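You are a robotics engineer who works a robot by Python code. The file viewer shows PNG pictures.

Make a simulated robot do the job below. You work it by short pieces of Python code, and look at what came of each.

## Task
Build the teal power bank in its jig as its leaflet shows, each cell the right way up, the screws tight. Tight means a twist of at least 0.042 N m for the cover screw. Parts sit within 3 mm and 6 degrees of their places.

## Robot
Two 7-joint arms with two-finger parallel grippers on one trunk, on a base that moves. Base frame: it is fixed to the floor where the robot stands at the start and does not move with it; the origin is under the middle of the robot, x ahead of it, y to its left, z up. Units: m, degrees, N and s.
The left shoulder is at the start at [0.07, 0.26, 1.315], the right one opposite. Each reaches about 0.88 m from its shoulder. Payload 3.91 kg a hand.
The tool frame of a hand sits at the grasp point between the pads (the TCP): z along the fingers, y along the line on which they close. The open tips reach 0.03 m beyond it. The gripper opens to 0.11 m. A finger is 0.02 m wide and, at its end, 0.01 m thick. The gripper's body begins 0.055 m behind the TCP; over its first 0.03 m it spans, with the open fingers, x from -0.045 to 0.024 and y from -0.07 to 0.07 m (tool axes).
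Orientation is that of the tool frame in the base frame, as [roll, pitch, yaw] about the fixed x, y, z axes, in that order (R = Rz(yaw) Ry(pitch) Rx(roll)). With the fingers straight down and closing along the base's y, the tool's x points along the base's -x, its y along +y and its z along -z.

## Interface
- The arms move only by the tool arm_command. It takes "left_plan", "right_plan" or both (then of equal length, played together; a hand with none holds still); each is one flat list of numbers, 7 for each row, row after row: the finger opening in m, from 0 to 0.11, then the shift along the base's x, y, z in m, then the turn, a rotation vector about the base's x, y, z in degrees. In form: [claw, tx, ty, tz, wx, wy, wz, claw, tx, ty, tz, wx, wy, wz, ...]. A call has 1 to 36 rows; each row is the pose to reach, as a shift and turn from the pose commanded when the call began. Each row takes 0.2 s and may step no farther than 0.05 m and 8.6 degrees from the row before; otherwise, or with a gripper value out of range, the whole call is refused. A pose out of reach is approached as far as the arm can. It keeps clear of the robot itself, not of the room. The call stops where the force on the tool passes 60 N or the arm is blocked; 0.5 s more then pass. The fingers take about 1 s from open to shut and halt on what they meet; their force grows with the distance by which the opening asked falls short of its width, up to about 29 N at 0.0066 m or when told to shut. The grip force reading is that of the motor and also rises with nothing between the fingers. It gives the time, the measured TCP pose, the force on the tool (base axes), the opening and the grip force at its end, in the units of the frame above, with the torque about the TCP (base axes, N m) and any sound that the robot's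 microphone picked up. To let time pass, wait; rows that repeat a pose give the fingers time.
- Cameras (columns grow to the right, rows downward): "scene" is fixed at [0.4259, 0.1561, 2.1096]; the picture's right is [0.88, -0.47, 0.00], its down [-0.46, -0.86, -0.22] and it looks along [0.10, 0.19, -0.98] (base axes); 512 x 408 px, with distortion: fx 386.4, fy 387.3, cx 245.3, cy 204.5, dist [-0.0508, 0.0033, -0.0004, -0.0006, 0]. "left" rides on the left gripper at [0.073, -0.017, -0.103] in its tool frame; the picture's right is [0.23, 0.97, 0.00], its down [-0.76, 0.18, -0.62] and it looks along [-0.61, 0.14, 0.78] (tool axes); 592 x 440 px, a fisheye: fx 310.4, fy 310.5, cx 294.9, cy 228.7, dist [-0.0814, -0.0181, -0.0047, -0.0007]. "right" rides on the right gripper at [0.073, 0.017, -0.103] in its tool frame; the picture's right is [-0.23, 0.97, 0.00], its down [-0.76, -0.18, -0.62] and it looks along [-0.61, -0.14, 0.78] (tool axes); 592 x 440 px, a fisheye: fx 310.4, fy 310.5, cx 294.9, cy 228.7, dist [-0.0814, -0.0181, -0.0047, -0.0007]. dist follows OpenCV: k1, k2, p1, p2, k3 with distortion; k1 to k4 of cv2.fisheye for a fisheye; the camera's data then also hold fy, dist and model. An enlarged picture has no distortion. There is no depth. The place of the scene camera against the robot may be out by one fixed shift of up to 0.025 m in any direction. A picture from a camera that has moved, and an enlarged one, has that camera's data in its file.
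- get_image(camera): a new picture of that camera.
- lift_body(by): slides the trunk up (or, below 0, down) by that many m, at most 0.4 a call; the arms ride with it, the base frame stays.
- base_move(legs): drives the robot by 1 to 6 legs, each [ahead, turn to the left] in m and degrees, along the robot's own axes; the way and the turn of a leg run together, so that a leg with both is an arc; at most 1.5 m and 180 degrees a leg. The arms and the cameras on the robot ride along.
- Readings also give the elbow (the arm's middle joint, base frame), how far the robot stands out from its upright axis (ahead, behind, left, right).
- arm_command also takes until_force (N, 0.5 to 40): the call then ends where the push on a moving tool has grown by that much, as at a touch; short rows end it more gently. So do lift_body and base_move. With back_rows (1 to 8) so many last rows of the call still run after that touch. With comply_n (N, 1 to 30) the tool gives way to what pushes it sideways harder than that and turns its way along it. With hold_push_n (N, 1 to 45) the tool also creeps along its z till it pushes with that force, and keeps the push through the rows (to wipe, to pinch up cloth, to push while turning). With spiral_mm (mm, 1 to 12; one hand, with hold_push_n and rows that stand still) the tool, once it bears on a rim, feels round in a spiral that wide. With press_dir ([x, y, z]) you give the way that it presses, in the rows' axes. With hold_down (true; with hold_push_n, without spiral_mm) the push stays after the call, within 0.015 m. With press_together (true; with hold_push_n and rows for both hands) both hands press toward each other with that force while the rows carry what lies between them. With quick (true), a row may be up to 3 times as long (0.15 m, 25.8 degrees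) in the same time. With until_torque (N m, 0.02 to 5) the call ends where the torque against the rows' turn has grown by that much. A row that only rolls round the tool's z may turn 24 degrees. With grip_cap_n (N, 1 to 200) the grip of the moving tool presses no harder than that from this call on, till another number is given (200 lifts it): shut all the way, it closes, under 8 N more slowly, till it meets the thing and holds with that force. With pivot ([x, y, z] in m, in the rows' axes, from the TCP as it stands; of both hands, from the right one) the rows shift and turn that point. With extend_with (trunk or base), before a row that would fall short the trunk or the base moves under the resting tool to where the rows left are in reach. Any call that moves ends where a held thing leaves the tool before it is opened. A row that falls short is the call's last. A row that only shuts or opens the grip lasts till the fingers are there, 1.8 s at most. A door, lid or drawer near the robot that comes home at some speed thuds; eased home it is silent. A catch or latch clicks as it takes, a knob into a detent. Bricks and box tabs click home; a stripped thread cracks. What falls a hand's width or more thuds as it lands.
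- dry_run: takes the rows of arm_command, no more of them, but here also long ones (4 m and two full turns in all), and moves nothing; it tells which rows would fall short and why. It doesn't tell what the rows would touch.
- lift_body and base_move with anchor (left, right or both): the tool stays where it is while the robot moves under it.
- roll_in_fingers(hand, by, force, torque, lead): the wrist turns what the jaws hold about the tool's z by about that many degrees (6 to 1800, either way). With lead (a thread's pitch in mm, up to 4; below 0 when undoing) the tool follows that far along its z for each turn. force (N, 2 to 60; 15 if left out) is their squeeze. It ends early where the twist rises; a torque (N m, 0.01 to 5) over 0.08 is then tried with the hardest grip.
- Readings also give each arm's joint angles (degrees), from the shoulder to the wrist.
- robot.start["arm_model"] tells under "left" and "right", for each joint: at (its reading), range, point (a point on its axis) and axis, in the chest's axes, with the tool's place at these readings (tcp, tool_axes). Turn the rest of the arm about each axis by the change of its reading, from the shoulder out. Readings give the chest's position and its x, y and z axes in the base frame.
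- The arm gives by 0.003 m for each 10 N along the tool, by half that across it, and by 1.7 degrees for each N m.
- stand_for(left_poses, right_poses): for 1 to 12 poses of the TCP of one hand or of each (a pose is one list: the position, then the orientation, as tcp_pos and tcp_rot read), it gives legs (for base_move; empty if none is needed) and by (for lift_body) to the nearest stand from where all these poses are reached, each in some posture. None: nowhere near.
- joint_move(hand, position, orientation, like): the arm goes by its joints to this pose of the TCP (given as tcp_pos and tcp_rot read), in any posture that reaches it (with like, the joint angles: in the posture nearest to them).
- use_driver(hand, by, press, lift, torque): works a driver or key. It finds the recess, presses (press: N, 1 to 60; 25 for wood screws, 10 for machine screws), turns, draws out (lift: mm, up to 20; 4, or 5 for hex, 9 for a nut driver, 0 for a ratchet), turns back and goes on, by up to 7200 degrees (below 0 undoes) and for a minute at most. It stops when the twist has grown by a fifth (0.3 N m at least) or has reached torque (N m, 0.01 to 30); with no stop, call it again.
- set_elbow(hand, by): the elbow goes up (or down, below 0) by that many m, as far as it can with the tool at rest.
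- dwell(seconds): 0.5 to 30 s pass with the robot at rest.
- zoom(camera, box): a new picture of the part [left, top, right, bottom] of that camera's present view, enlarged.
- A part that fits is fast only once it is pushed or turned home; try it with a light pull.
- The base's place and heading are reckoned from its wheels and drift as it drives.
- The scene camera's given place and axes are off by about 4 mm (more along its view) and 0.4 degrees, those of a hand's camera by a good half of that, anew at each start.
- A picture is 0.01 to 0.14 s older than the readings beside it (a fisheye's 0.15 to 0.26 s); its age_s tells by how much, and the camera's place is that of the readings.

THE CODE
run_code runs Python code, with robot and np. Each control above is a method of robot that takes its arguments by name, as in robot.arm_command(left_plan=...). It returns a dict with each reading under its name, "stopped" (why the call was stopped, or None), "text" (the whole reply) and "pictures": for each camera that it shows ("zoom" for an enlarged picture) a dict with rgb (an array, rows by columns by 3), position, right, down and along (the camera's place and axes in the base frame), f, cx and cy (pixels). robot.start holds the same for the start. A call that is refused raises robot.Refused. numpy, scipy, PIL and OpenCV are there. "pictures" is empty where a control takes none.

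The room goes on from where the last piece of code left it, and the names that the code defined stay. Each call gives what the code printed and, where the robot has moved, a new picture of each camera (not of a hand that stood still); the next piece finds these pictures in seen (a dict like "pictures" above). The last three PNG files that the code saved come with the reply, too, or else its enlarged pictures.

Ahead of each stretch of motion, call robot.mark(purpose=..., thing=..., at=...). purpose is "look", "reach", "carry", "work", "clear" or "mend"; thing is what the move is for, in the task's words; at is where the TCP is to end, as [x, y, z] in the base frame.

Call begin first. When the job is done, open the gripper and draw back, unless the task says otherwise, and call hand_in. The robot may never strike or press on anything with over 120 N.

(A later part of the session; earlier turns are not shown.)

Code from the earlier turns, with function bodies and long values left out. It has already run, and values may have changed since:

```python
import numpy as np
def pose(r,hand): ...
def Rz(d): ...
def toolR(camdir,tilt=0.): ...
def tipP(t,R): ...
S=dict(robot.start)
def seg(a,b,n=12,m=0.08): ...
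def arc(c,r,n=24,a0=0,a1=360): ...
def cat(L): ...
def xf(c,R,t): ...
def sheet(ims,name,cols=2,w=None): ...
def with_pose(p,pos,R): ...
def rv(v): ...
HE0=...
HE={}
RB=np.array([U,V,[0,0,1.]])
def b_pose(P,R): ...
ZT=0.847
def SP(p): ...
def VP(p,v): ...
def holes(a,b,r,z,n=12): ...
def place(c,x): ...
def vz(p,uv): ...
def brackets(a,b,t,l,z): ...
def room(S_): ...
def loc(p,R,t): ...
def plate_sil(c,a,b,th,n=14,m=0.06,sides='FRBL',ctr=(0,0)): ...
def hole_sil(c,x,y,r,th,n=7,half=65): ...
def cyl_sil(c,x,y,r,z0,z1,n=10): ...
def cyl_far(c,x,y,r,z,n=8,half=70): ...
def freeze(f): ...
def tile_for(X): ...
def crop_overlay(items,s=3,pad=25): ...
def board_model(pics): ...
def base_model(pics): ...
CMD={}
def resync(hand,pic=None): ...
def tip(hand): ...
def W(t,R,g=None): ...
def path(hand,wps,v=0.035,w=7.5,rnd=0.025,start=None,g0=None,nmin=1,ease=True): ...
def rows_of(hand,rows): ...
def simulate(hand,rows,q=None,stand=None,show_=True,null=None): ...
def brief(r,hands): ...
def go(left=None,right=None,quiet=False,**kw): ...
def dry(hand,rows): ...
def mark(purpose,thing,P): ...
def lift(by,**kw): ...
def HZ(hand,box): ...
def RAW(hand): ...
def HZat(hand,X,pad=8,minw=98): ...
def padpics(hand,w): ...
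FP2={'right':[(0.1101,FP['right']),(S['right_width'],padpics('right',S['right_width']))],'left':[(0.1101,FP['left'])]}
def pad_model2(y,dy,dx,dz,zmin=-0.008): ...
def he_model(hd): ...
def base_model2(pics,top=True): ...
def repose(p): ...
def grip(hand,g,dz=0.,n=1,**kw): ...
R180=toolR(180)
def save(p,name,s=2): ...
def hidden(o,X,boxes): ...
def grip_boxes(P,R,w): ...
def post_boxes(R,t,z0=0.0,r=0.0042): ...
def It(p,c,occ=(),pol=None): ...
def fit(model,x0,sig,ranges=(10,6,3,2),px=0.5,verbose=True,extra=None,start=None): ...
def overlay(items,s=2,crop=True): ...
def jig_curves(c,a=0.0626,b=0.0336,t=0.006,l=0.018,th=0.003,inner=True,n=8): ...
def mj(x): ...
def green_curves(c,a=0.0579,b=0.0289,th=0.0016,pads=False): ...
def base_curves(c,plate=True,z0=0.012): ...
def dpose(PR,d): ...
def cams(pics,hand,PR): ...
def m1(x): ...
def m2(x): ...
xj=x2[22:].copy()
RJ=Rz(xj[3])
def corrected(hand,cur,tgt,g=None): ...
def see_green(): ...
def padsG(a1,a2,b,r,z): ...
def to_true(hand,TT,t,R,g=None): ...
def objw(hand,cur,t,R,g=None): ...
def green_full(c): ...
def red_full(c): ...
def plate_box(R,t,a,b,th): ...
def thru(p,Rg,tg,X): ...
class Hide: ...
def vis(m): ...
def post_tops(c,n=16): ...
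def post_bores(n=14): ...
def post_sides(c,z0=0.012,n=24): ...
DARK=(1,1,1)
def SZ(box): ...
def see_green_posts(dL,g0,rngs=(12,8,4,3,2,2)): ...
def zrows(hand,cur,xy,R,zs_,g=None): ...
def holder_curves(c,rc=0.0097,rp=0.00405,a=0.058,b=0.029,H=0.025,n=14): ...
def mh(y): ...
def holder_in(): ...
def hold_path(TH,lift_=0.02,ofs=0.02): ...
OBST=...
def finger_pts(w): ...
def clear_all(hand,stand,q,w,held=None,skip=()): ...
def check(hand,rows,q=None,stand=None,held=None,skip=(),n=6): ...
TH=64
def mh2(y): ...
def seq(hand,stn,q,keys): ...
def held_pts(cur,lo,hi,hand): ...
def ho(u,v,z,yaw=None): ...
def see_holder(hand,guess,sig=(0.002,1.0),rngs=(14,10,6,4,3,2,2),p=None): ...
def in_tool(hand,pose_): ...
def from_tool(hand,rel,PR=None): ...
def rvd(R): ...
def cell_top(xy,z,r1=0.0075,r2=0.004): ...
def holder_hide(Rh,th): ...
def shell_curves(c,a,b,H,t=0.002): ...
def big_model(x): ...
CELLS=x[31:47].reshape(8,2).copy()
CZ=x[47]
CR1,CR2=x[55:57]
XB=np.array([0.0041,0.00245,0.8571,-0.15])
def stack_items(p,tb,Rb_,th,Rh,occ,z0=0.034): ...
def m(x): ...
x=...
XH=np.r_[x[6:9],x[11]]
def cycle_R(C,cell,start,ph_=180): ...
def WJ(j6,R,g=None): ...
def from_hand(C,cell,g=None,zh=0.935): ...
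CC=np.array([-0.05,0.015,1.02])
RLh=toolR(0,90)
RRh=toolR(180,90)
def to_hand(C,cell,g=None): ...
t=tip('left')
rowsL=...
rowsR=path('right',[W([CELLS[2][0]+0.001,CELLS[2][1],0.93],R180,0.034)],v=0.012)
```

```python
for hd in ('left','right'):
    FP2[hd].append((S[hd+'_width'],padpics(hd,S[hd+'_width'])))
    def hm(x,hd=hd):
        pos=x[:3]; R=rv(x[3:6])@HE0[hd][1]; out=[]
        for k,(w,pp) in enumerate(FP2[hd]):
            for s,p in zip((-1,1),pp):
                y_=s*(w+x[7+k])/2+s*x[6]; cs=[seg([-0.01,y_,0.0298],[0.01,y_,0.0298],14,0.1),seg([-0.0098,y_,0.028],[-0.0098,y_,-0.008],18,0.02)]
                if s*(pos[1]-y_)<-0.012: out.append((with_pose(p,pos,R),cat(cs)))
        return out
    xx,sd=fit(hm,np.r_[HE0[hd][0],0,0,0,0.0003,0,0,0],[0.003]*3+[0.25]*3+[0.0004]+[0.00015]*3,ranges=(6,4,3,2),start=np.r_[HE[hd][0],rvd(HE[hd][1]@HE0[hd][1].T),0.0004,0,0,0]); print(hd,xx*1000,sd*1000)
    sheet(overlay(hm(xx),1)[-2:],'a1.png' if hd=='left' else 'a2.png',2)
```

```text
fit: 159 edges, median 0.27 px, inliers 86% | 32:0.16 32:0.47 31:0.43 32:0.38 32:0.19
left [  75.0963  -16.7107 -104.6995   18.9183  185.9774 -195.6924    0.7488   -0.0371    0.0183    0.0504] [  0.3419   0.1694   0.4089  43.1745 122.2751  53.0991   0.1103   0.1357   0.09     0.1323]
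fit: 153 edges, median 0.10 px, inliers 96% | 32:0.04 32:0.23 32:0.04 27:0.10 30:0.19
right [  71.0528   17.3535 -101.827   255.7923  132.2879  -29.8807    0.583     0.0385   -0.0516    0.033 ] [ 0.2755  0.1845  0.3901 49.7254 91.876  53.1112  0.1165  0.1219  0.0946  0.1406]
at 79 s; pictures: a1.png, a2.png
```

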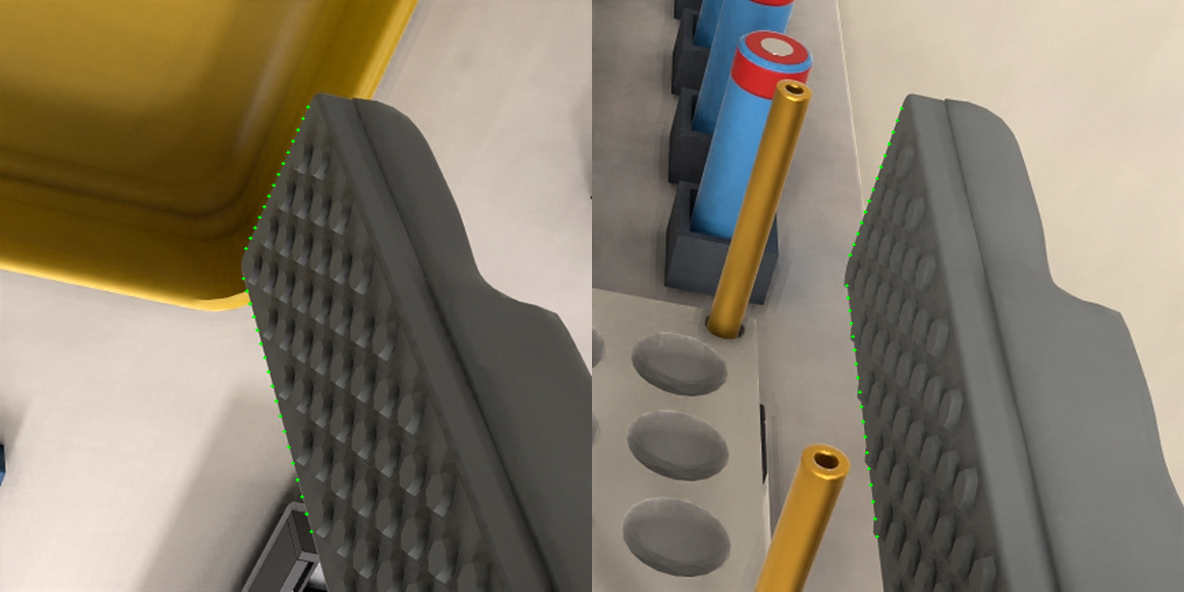

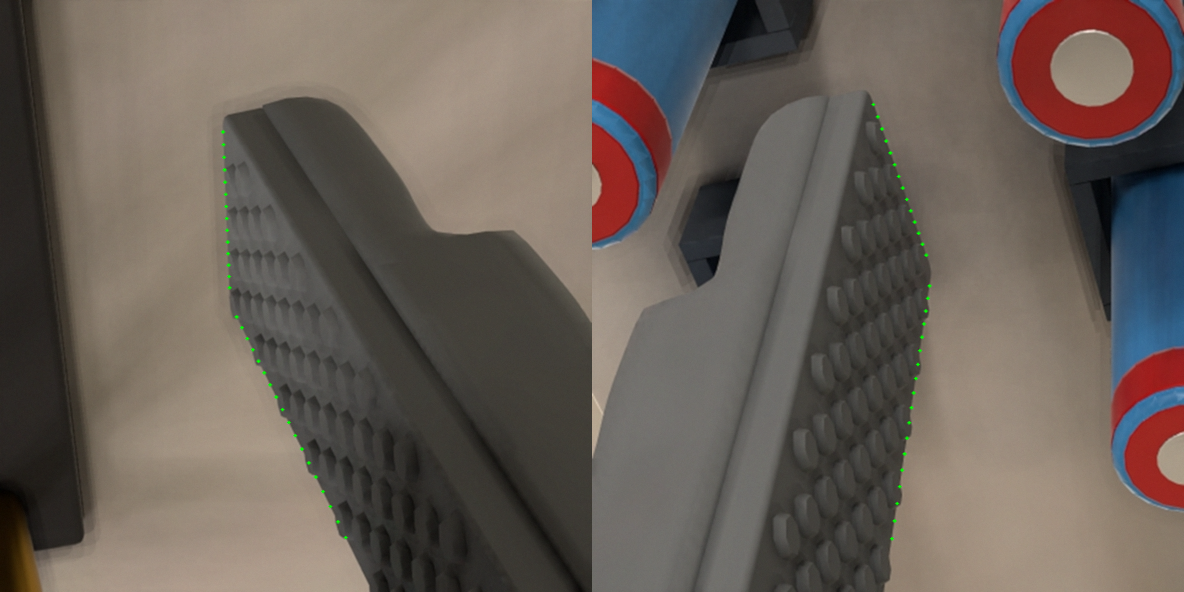

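```python
HE['right']=(xx[:3].copy(),rv(xx[3:6])@HE0['right'][1]); HE['left']=(np.array([0.07505,-0.0166,-0.1046]),rv([0.04,0.175,-0.14])@HE0['left'][1])
LEFTC=set(range(8))
def see_cells(i,dR0,rngs=(14,10,6,4,3,2,2)):
    TR0=dpose(CMD['right'],dR0); idx=sorted(LEFTC,key=lambda k:np.linalg.norm(CELLS[k]-CELLS[i]))[:4]
    p=HZat('right',np.array([[*CELLS[k],CZ] for k in idx]),26); p2=HZat('right',np.array([[*CELLS[i],CZ]]),30,140)
    def m(x):
        TR=dpose(CMD['right'],x[:6]); gb=grip_boxes(*TR,S['right_width']); xy=CELLS.copy(); xy[i]+=x[6:8]; out=[]
        for q in cams([p,p2],'right',TR):
            out.append(It(q,cat([cell_top(xy[k],CZ,CR1,CR2) for k in LEFTC]),gb))
            out.append(It(q,cat([cyl_sil(q['position'],*xy[k],x[8],0.872,0.908,8) for k in idx]),gb+[(np.eye(3),np.r_[xy[k],0],[-0.006,-0.006,0.85],[0.006,0.006,CZ]) for k in LEFTC]))
        return out
    x,sd=fit(m,np.r_[dR0,0,0,0.0092],[0.002]*3+[0.3]*3+[0.0002]*2+[0.0002],ranges=rngs); print('R',x*1000); return x,m
x,m=see_cells(2,np.array([-0.001,0.0005,-0.002,0,0,0])); ims=overlay(m(x),1); dR=x[:6].copy(); CRAD=x[8]; TR=dpose(CMD['right'],dR)
pH=HZ('left',[235,150,335,285]); ps=SZ([270,205,355,273])
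def m(x):
    TL=dpose(CMD['left'],x[:6]); gb=grip_boxes(*TL,S['left_width']); out=[]
    for p,g in ((cams([pH],'left',TL)[0],gb),(ps,[])): out+=stack_items(p,x[12:15],Rz(x[15]),x[6:9],rv(x[9:12]),g)
    out.append(It(ps,xf(jig_curves(loc(ps,RJ,xj[:3]),*xj[4:9],inner=False),RJ,xj[:3]),[(Rz(0),x[6:9],[-0.059,-0.03,-0.03],[0.059,0.03,0])],DARK))
    return out
x,sd=fit(m,np.r_[0.0005,0.001,-0.003,0.2,0.4,0,XH[:3],0,0,0,XB],[0.002]*3+[0.3]*3+[0.002]*3+[0.7]*3+[0.0005,0.0005,0.0003,0.2],ranges=(14,10,6,4,3,2,2)); print(x[:6]*1000,x[6:12]*1000,x[12:]*1000); dL=x[:6].copy()
sheet(ims+overlay(m(x),1),'a1.png',2)
```

```text
fit: 210 edges, median 0.32 px, inliers 93% | 110:0.20 64:0.40 20:0.53 16:0.33
R [  -1.5096    0.7122   -1.7802 -100.2885   -8.1049  -94.52     -0.014    -0.0068    9.1869]
fit: 670 edges, median 0.23 px, inliers 89% | 114:0.26 123:0.33 171:0.19 162:0.20 100:0.22
[  0.1462   0.5107  -2.5413 145.1266 663.6015 -12.8345] [   4.2236    1.291   889.0568 -252.6943 -231.0821   62.3296] [  4.0894   1.578  857.0888  22.7929]
at 79 s; pictures: a1.png
```

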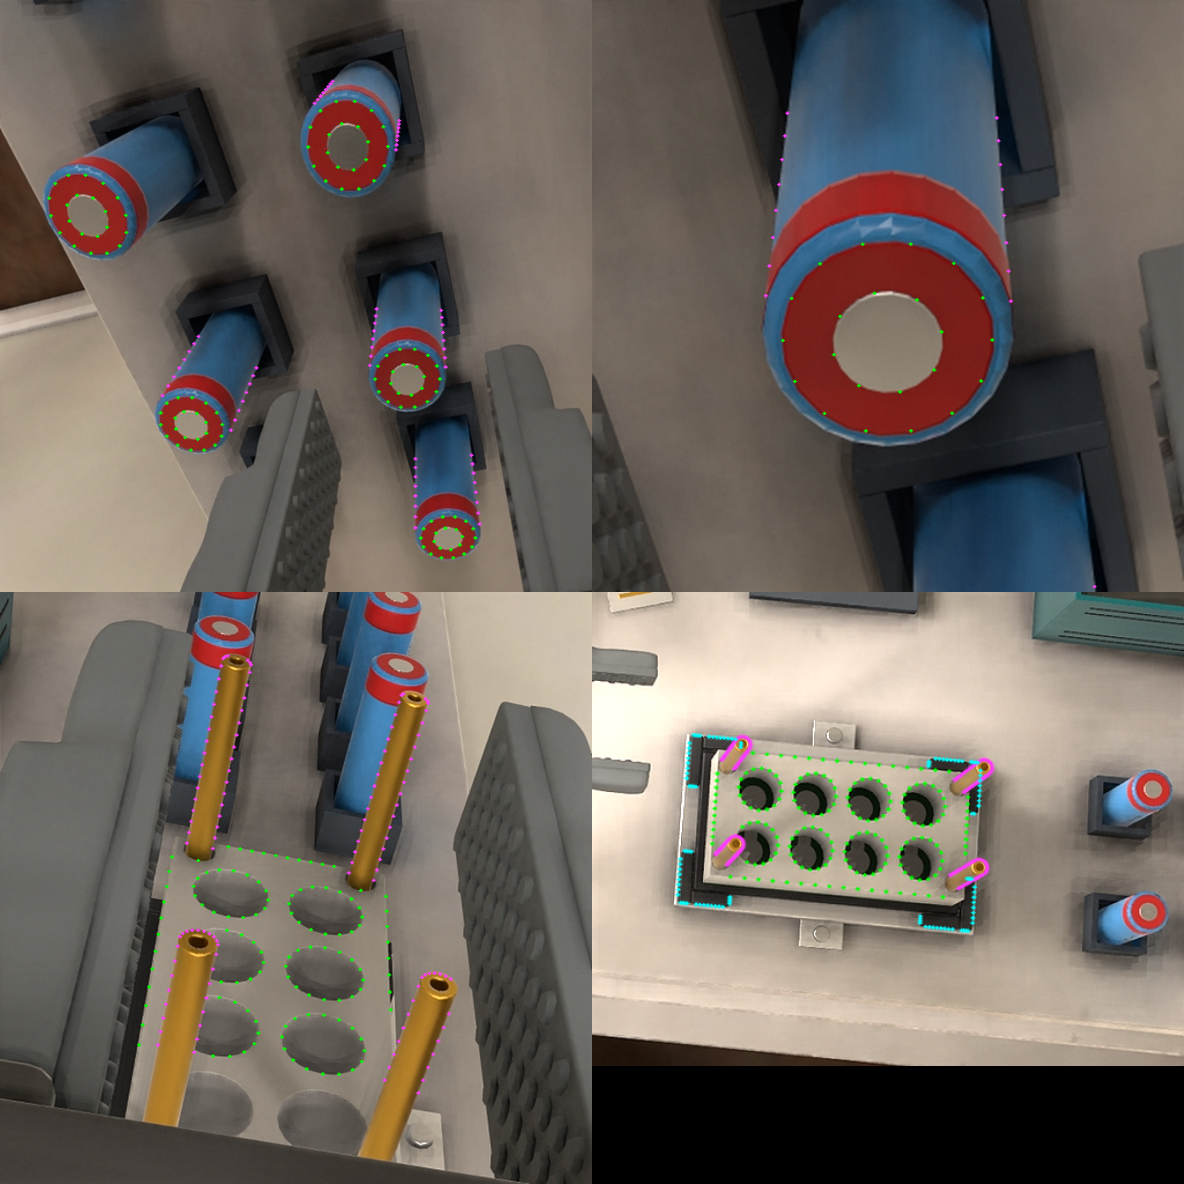

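```python
XH=np.r_[x[6:9],x[11]]; XB=x[12:16].copy()
def pick_cell(i,TR,depth):
    r=go(right=path('right',[to_true('right',TR,[*CELLS[i],CZ-depth],R180,0.028)],v=0.012),quiet=True)
    r=grip('right',0.0); LEFTC.discard(i); return r
def cell_held(depth): return np.array([[x_,y_,0.03-depth+z_] for x_,y_ in ((0.0092,0),(-0.0092,0),(0,0.0092),(0,-0.0092)) for z_ in (0.035,0.05,0.065)])
r=pick_cell(2,TR,0.022)
rows=path('right',to_hand(CC,2),rnd=0.015,w=8.2); ev=check('right',rows,held=cell_held(0.022),skip=('cells',))
print([round(float((r_[0]+r_[1]@[0,0,0.073])[2]),3) for r_ in rows]); print([round(float((r_[0]+r_[1]@[0,0,0.073])[0]),3) for r_ in rows])
```

```text
right tip [240.   26.3 892.6] off [-1.4  0.3  0.3] [ 0.1  0.1 -0.3] w 17.0 grip 28.7 F [-0.8 -0.5 -0.3] M [ 0.04 -0.   -0.03]
   q [83, 17, -131, 73, -47, 5, -144] elbow [ 0.3  -0.14  1.34] clear 0.075 wall trunk 1.408
   t 81.2 stopped: None ['left_mean force: [-0.16, -0.04, -0.05]', 'right_mean force: [0.19, -0.39, 0.02]', "right joints allow a turn about the tool's z of: [340.0, -30.0]"]
right 16 rows err 0.0000 margin 17 end [  56.   21.  -99.   68.  -16.   63. -141.] [ 0.29 -0.21  1.2 ] postsR 26@15 wall 34@9 postsL 50@10 shell 51@0 stack 83@15 bench 123@15
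[0.861, 0.892, 0.92, 0.941, 0.96, 0.967, 0.973, 0.981, 0.989, 0.996, 1.004, 1.012, 1.017, 1.018, 1.019, 1.02]
[0.241, 0.24, 0.227, 0.195, 0.163, 0.124, 0.085, 0.047, 0.013, -0.01, -0.033, -0.053, -0.068, -0.075, -0.081, -0.083]
at 81 s; pictures: scene, right
```

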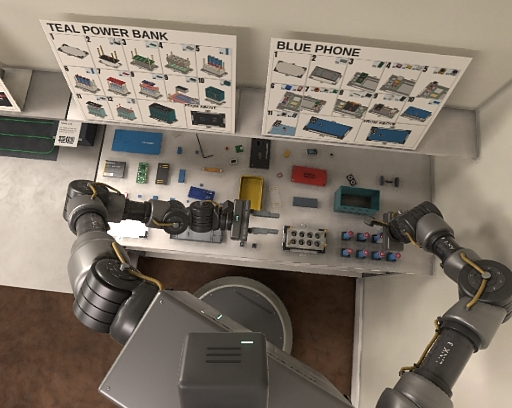

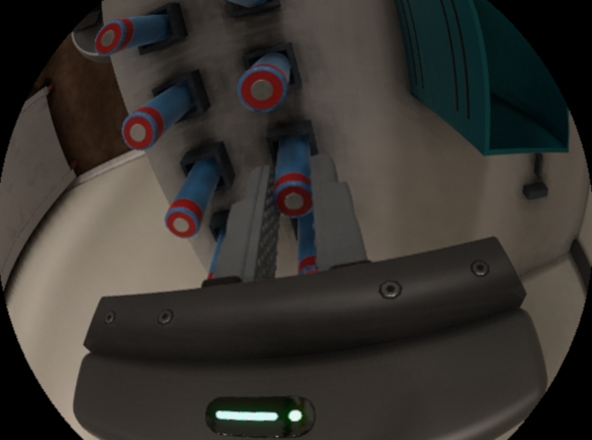

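```python
def carry_to_hand(cell,name):
    wp=to_hand(CC,cell); t=tip('right'); wp[0]=W([t[0],t[1],0.96],CMD['right'][1])
    rows=path('right',wp,rnd=0.012,w=8.2); check('right',rows,held=cell_held(0.022),skip=('cells',),n=3)
    mark('carry',name,wp[-1][0]); return go(right=rows+[rows[-1]])
r=carry_to_hand(2,'first cell (to the left hand, to turn it red end down)')
```

```text
right 16 rows err 0.0000 margin 17 end [  56.   21.  -99.   68.  -16.   63. -141.] [ 0.29 -0.21  1.2 ] postsR 26@15 wall 34@9 postsL 50@10
right tip [ -40.1   15.1 1019.9] off [-0.6  0.1  0. ] [-0.3 -0.2 -0.1] w 17.0 grip 29.2 F [-0.2  0.2 -1.1] M [ 0.03 -0.01 -0.04]
   q [56, 22, -99, 68, -15, 62, -141] elbow [ 0.29 -0.21  1.2 ] clear 0.084 wall trunk 1.411
   t 84.8 stopped: None ["right joints allow a turn about the tool's z of: [360.0, -90.0]"]
at 85 s; pictures: scene, right
```

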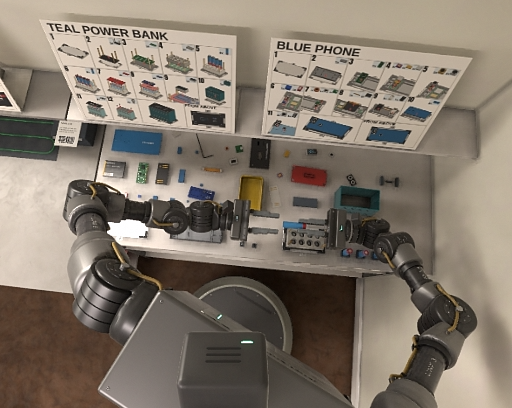

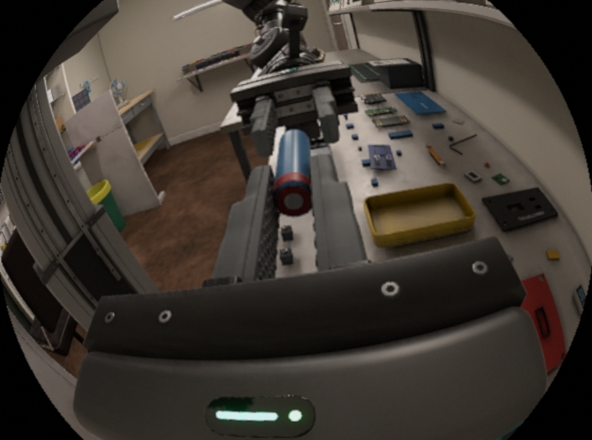

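```python
pl=HZ('left',[240,80,340,200]); save(pl,'a1.png'); pr=HZ('right',[225,55,365,225]); save(pr,'a2.png')
pb=HZ('right',[345,120,420,195]); save(pb,'a3.png')
```

```text
at 85 s; pictures: a1.png, a2.png, a3.png
```

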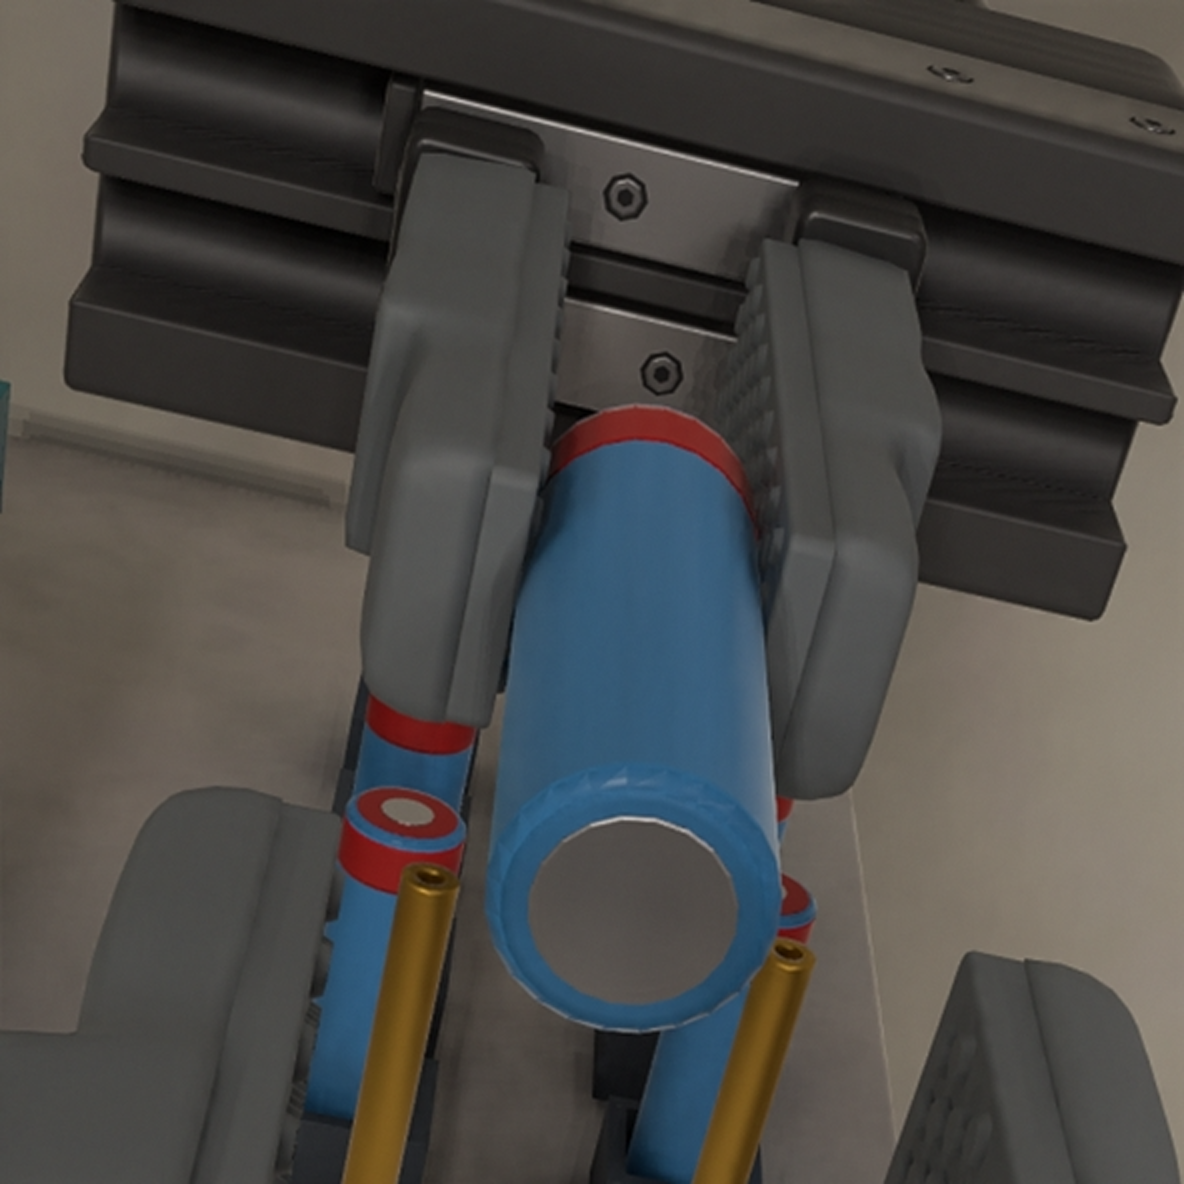

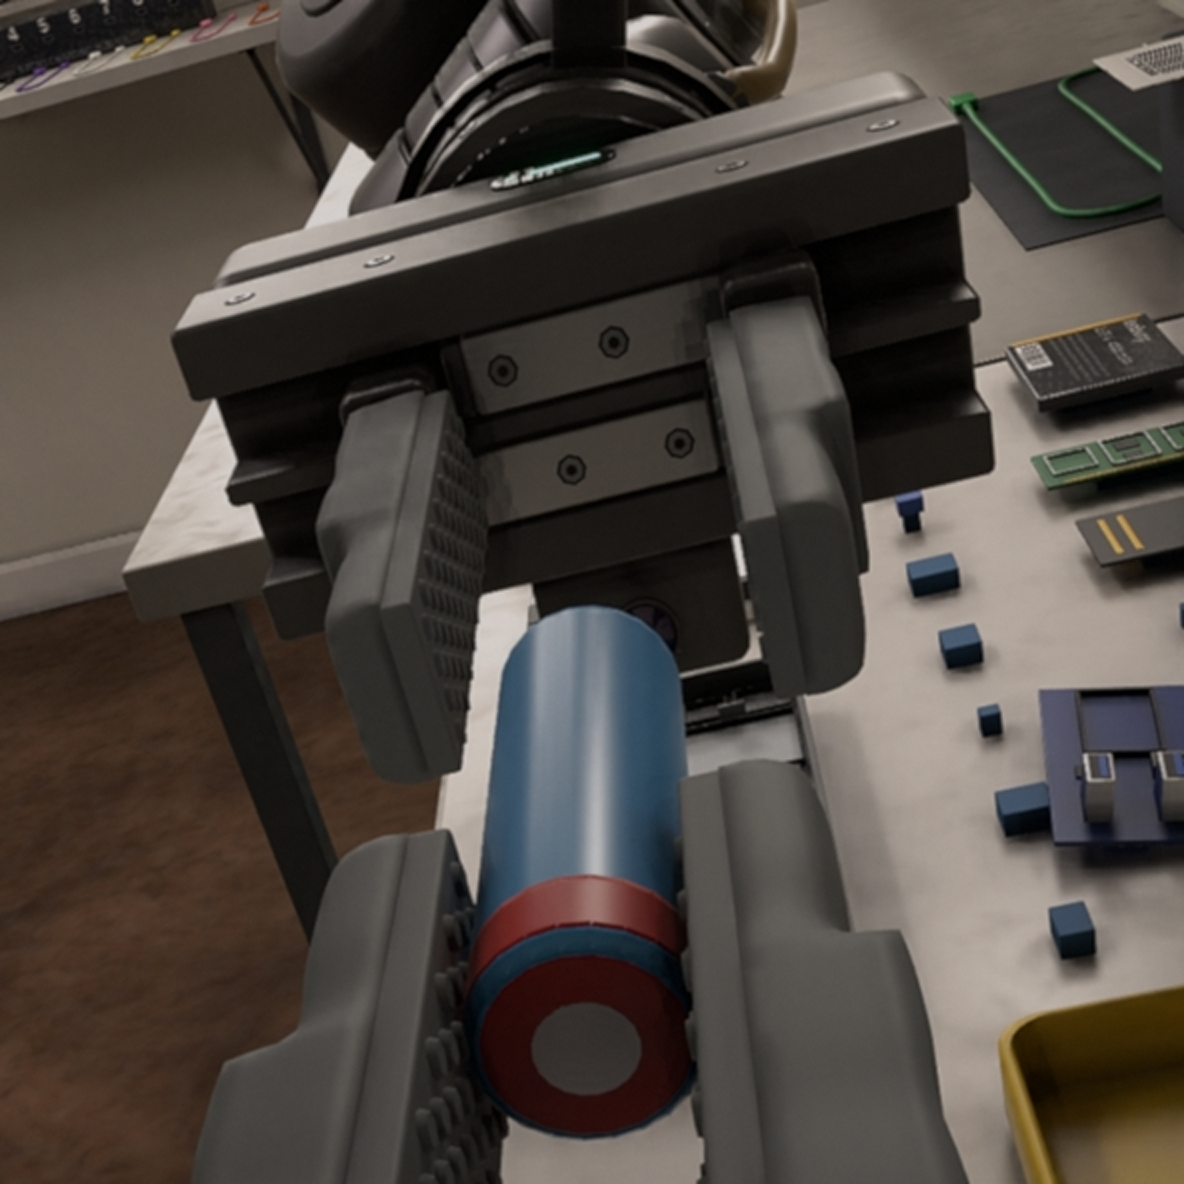

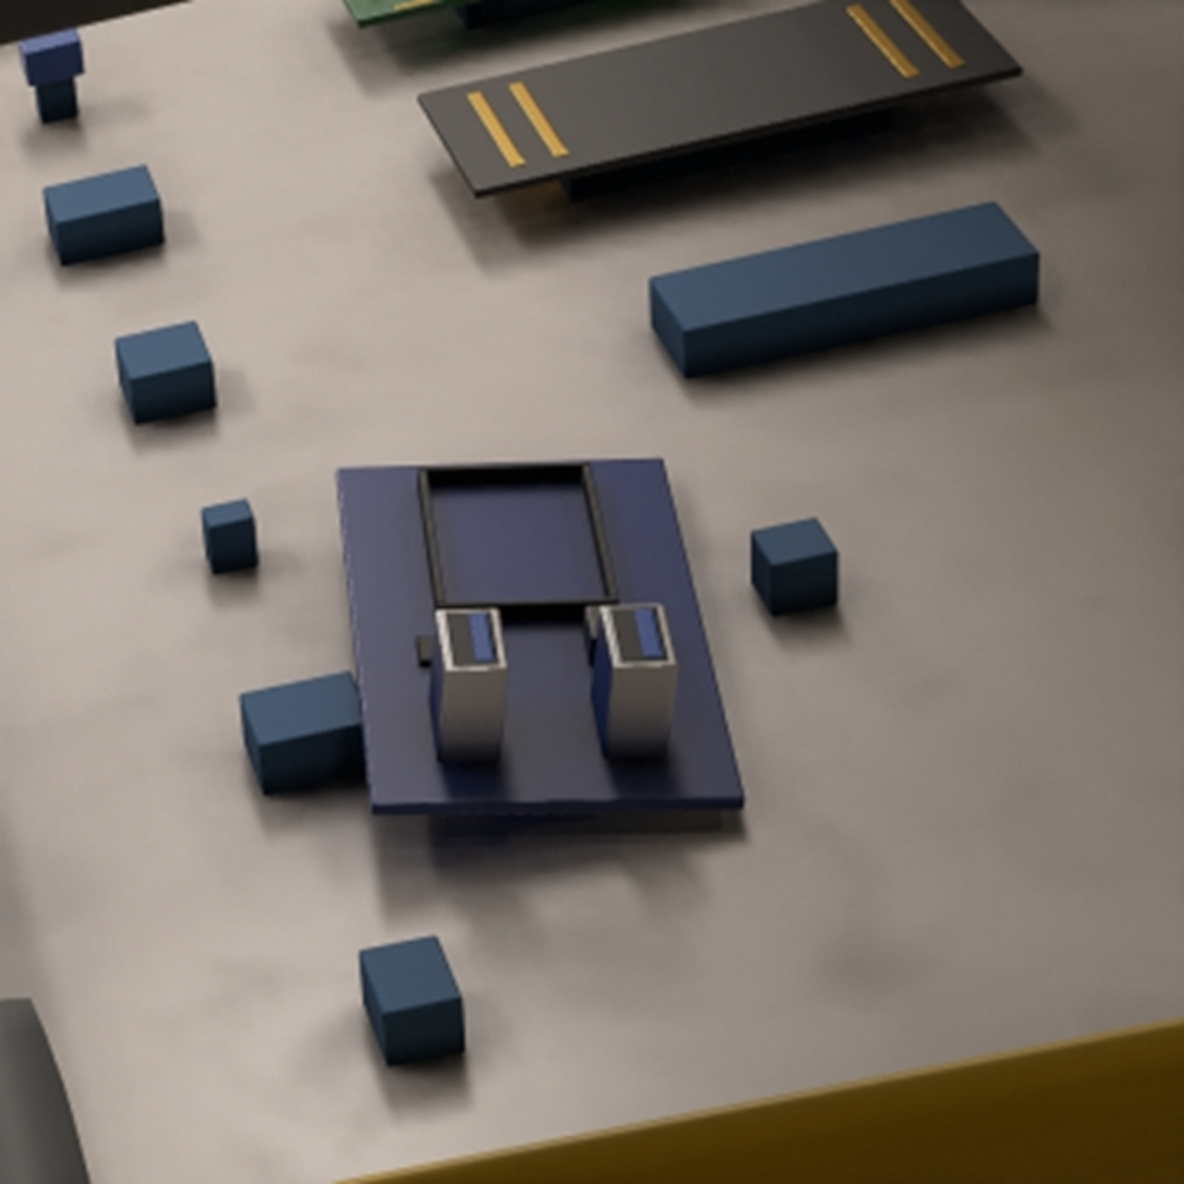

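```python
CL=0.0648; CM=0.0067
def cell_curves(c,L=None,rm=None,r=0.00919,band=(0.0022,0.0085),z_side=(0.004,0.062)):
    L=L or CL; rm=rm or CM; out=[cyl_sil(c,0,0,r,-z_side[1],-z_side[0],22)]; a=np.degrees(np.arctan2(c[1],c[0]))
    if c[2]>0.01: out+=[arc([0,0,0],CR1,16),arc([0,0,0.0005],CR2,10)]
    if c[2]<-L-0.01: out+=[arc([0,0,-L],rm,20)]
    return cat(out)
def axisR(d):
    d=np.array(d,float); d/=np.linalg.norm(d); x_=np.cross([0,1,0],d); x_/=np.linalg.norm(x_); return np.array([x_,np.cross(d,x_),d]).T
def reading_off(hand):
    P,R=b_pose(*pose(S,hand)); return np.r_[P-CMD[hand][0]-[0,0,0.002],rvd(R@CMD[hand][1].T)]
def see_handover(free=False):
    dl=reading_off('left')*[0.7,0.7,1,0.8,0.8,0.8]; dr=reading_off('right')*[0.7,0.7,1,0.8,0.8,0.8]
    pl=HZ('left',[240,80,340,200]); pr=HZ('right',[240,90,350,225])
    def m(x):
        TL=dpose(CMD['left'],x[:6]); TR=dpose(CMD['right'],x[6:12]); tc=TR[0]+TR[1]@x[12:15]; Rc=axisR(TR[1]@rv([x[15],x[16],0])@[0,0,-1])
        gb=grip_boxes(*TL,S['left_width'])+grip_boxes(*TR,S['right_width']+0.0018)
        return [It(p,xf(cell_curves(loc(p,Rc,tc),x[17],x[18]),Rc,tc),gb) for p in cams([pl],'left',TL)+cams([pr],'right',TR)]
    x,sd=fit(m,np.r_[dl,dr,0,0,0.008,0,0,CL,CM],[0.0012]*3+[0.2]*3+[0.0012]*3+[0.2]*3+[0.001,0.0003,0.001,0.3,1.0]+([0.0003,0.0005] if free else [1e-5,1e-5]),ranges=(16,12,8,4,3,2,2))
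    TL=dpose(CMD['left'],x[:6]); TR=dpose(CMD['right'],x[6:12]); tc=TR[0]+TR[1]@x[12:15]; ax=TR[1]@rv([x[15],x[16],0])@[0,0,-1]; em=tc-ax*x[17]
    print('L',(x[:6]*1000).round(1),'R',(x[6:12]*1000).round(1),'cell in R',(x[12:19]*1000).round(2),'minus end in L',((em-TL[0])@TL[1]*1000).round(2),'axis',(ax@TL[1]).round(4))
    return x,m,TL,TR,em,ax
x,m,TL,TR,em,ax=see_handover(True); sheet(overlay(m(x),1),'a1.png',2)
```

```text
fit: 101 edges, median 0.21 px, inliers 91% | 51:0.17 50:0.28
L [  1.2   0.9  -3.2 113.8 414.6 -28. ] R [  -1.2    0.3   -2.3 -256.2 -236.7 -169.9] cell in R [   0.68   -0.      7.99   57.49 -359.02   64.85    7.23] minus end in L [ 1.21  0.41 39.76] axis [0.0176 0.0014 0.9998]
at 85 s; pictures: a1.png
```

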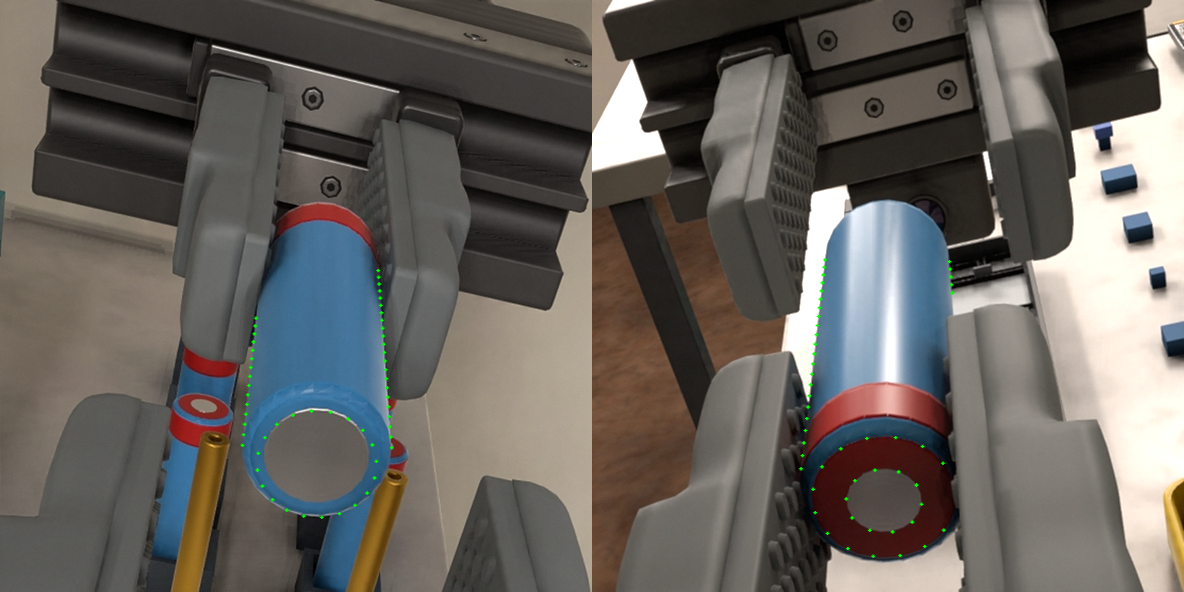

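```python
CP=dict(L=0.0648,rm=0.0066,b2=0.0085,fil=0.0008,b1=0.002)
def rev(c): return c[0],-c[1]
def cell_items(p,Rc,tc,occ,cp=None,r=0.00919):
    cp=cp or CP; L=cp['L']; c=loc(p,Rc,tc); a=np.degrees(np.arctan2(c[1],c[0])); out=[]
    def add(cv,pol=None): out.append(It(p,xf(cv,Rc,tc),occ,pol))
    add(cyl_sil(c,0,0,r,-0.062,-0.010,22))
    up=c[2]>-0.03; RB_=(1,-0.4,-1)
    band=arc([0,0,-cp['b2']],r,12,a-55,a+55)
    add(band if up else rev(band),(-1,0.4,1) if up else (1,-0.4,-1))
    if c[2]>0.01:
        add(arc([0,0,0],CR1,16),(-1,0.5,1)); add(arc([0,0,0.0005],CR2,10),(0,-1,-1)); add(arc([0,0,-L+cp['fil']],r,12,a-55,a+55))
    if c[2]<-L-0.01:
        add(rev(arc([0,0,-L],cp['rm'],20)),(-1,0,1)); add(arc([0,0,-L+cp['fil']],r,10,a+180-55,a+180+55)); add(arc([0,0,-cp['b1']],r,12,a-50,a+50))
    return out
def see_handover(free=False,rngs=(16,12,8,4,3,2,2)):
    dl=reading_off('left')*[0.7,0.7,1,0.8,0.8,0.8]; dr=reading_off('right')*[0.7,0.7,1,0.8,0.8,0.8]
    pl=HZ('left',[240,80,340,200]); pr=HZ('right',[240,90,350,225]); keys=list(CP)
    def m(x):
        TL=dpose(CMD['left'],x[:6]); TR=dpose(CMD['right'],x[6:12]); tc=TR[0]+TR[1]@x[12:15]; Rc=axisR(TR[1]@rv([x[15],x[16],0])@[0,0,-1])
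        gb=grip_boxes(*TL,S['left_width']+0.001)+grip_boxes(*TR,S['right_width']+0.0022); cp=dict(zip(keys,x[17:]))
        return sum([cell_items(p,Rc,tc,gb,cp) for p in cams([pl],'left',TL)+cams([pr],'right',TR)],[])
    x,sd=fit(m,np.r_[dl,dr,0,0,0.008,0,0,list(CP.values())],[0.0012]*3+[0.2]*3+[0.0012]*3+[0.2]*3+[0.001,0.0003,0.001,0.3,1.0]+([0.0003,0.0003,0.001,0.0004,0.001] if free else [1e-5]*5),ranges=rngs)
    TL=dpose(CMD['left'],x[:6]); TR=dpose(CMD['right'],x[6:12]); tc=TR[0]+TR[1]@x[12:15]; ax=TR[1]@rv([x[15],x[16],0])@[0,0,-1]; em=tc-ax*x[17]
    print('L',(x[:6]*1000).round(1),'R',(x[6:12]*1000).round(1),'cell in R',(x[12:]*1000).round(2),'minus end in L',((em-TL[0])@TL[1]*1000).round(2),'axis',(ax@TL[1]).round(4))
    return x,m,TL,TR,em,ax
x,m,TL,TR,em,ax=see_handover(True); sheet(overlay(m(x),1),'a1.png',2)
```

```text
fit: 163 edges, median 0.19 px, inliers 96% | 38:0.11 11:0.12 20:0.08 10:0.14 11:0.25 27:0.21 10:0.17 14:0.44 10:0.56 12:0.20
L [ -0.1   0.9  -3.2 114.  577.9 -34.3] R [   0.1    0.3   -2.3 -256.4 -403.1 -164. ] cell in R [   0.78    0.04    7.85   45.95 -290.77   65.16    6.48    8.93    0.98    1.75] minus end in L [ 1.24  0.38 42.17] axis [0.0222 0.0014 0.9998]
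at 85 s; pictures: a1.png
```

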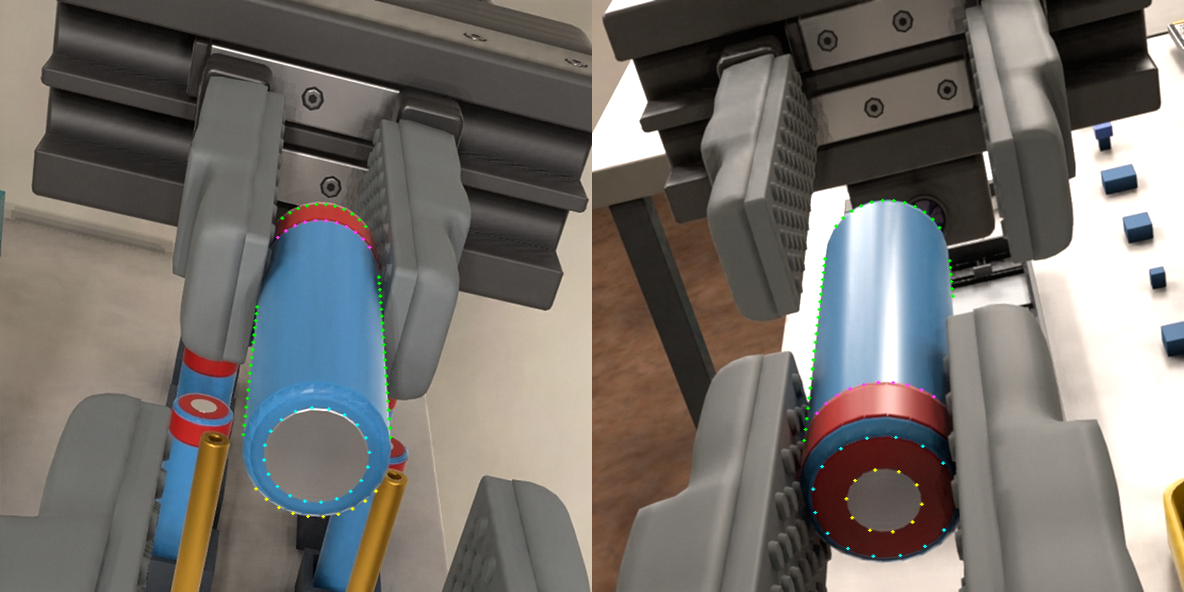

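```python
CP.update(dict(zip(list(CP),x[17:])))
def take_over(TL,em,ax,xoff,name,depth=0.020):
    z_=ax/np.linalg.norm(ax); y_=TL[1][:,1]-z_*(TL[1][:,1]@z_); y_/=np.linalg.norm(y_); Rn=np.array([np.cross(y_,z_),y_,z_]).T
    Pn=em-Rn@[xoff,0,0.03-depth]; w=corrected('left',TL,(Pn,Rn),0.027)
    mark('reach',name,w[0]); go(left=path('left',[w],v=0.012),quiet=True)
    r=grip('left',0.0); ok=abs(S['left_width']-0.0172)<0.0015
    print('   right F',(RB@S['right_ft_force']).round(1))
    if ok: r=grip('right',0.032,quiet=True)
    return ok
ok=take_over(TL,em,ax,-0.0025,'first cell (its minus end)')
def see_inleft(xoff,depth=0.020):
    pl=HZ('left',[245,85,345,225]); TL=CMD['left']
    def m(x):
        em=TL[0]+TL[1]@x[:3]; ax=TL[1]@rv([x[3],x[4],0])@[0,0,1]; return cell_items(pl,axisR(ax),em+ax*CP['L'],grip_boxes(*TL,S['left_width']+0.0022))
    x,sd=fit(m,[xoff,0,0.03-depth,0,0],[0.001,0.0003,0.001,0.3,1.0],ranges=(10,6,4,3,2,2)); print('cell in L',x*1000,sd*1000); return x,m
xc,m=see_inleft(-0.0025); sheet(overlay(m(xc),1),'a1.png',2)
```

```text
left tip [ -62.4   14.1 1023.1] off [-0.  -0.4 -0.6] [ 0.2  0.4 -0.1] w 17.2 grip 28.9 F [ 0.6 -0.1 -0.2] M [ 0.02 -0.06 -0.01]
   q [23, 43, -78, 106, 14, 15, -145] elbow [-0.57 -0.    1.14] clear 0.124 bench trunk 1.411
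   t 87.2 stopped: None ['left_mean force: [0.9, -0.26, -0.08]', 'right_mean force: [-0.5, 0.07, -0.23]', "left joints allow a turn about the tool's z of: [30.0, -330.0]"]
   right F [-0.4 -0.4 -1.2]
fit: 72 edges, median 0.32 px, inliers 72% | 23:0.37 12:1.89 20:0.29 5:1.98 12:0.15
cell in L [  -2.6313   -0.1094    8.4426  -12.9518 -290.8717] [ 0.1935  0.0547  0.2791 58.2749 98.4368]
at 88 s; pictures: scene, right, left, a1.png
```

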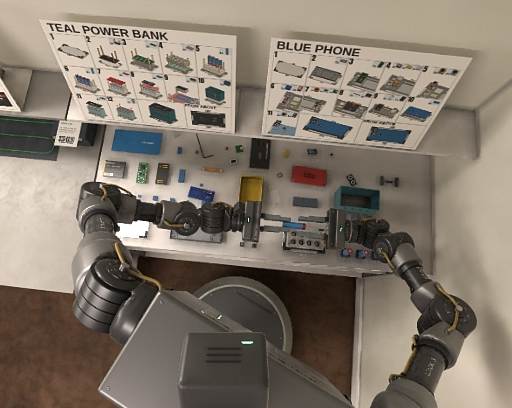

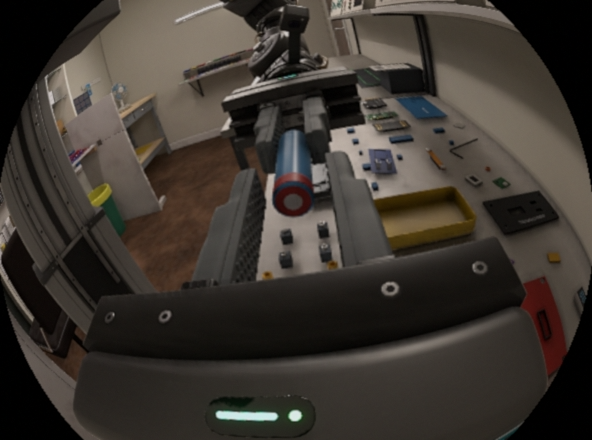

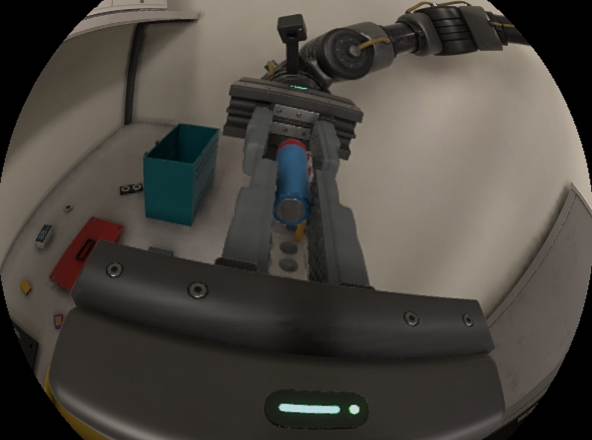

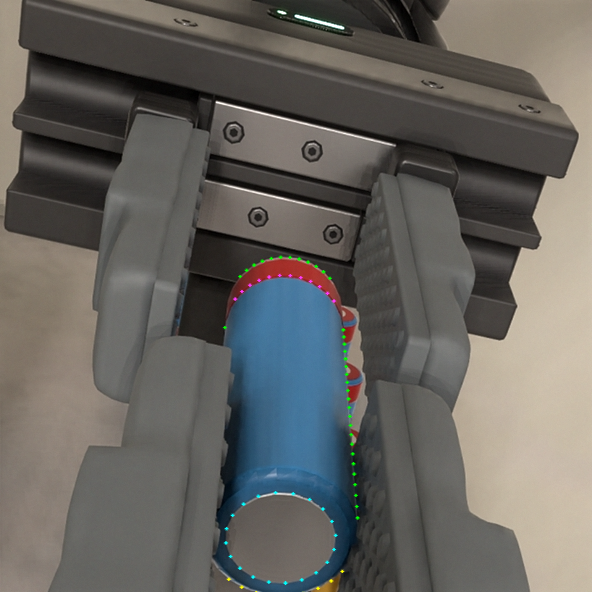

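```python
pl2=HZ('left',[255,135,330,230]); pr2=HZ('right',[255,120,335,222])
pl_=HZ('left',[262,140,325,200]); save(pl2,'a2.png'); save(pr2,'a3.png')
dl=reading_off('left'); dr=reading_off('right'); keys=list(CP)
def m(x):
    TL=dpose(CMD['left'],x[:6]); TR=dpose(CMD['right'],x[6:12]); em=TL[0]+TL[1]@x[12:15]; ax=TL[1]@rv([x[15],x[16],0])@[0,0,1]; cp=dict(zip(keys,x[17:22]))
    gb=grip_boxes(*TL,S['left_width']+0.0022)+grip_boxes(*TR,S['right_width'])
    return sum([cell_items(p,axisR(ax),em+ax*cp['L'],gb,cp,x[22]) for p in cams([pl2],'left',TL)+cams([pr2],'right',TR)],[])
x,sd=fit(m,np.r_[dl,dr,-0.0025,0,0.0095,0,0,list(CP.values()),0.00919],[0.001]*3+[0.2]*3+[0.001]*3+[0.2]*3+[0.001,0.0003,0.001,0.3,1.0]+[0.0003,0.0003,0.001,0.0004,0.001,0.00005],ranges=(10,6,4,3,2,2)); print(x*1000,'\n',sd*1000)
sheet(overlay(m(x),1),'a1.png',2)
```

```text
fit: 159 edges, median 0.24 px, inliers 88% | 22:0.34 12:0.19 20:0.15 9:0.23 12:0.19 36:0.29 12:0.27 16:1.54 10:0.36 10:0.16
[   0.1414    0.7338   -2.5141  162.3856  531.3498   29.4302   -0.7102    0.5764   -1.678    59.4447 -283.2321 -188.7652   -2.5895   -0.0562    8.2888
  -98.1124 -514.6954   65.1224    6.504     9.0234    1.4321    0.9614    9.1607] 
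 [  0.781    0.7146   0.72   199.9933 166.2259 144.0916   0.781    0.7146   0.72   199.9996 166.5098 144.0863   0.2628   0.0642   0.3846  43.8184 132.9252
   0.2272   0.03     0.0765   0.0771   0.1514   0.0235]
at 88 s; pictures: a2.png, a3.png, a1.png
```

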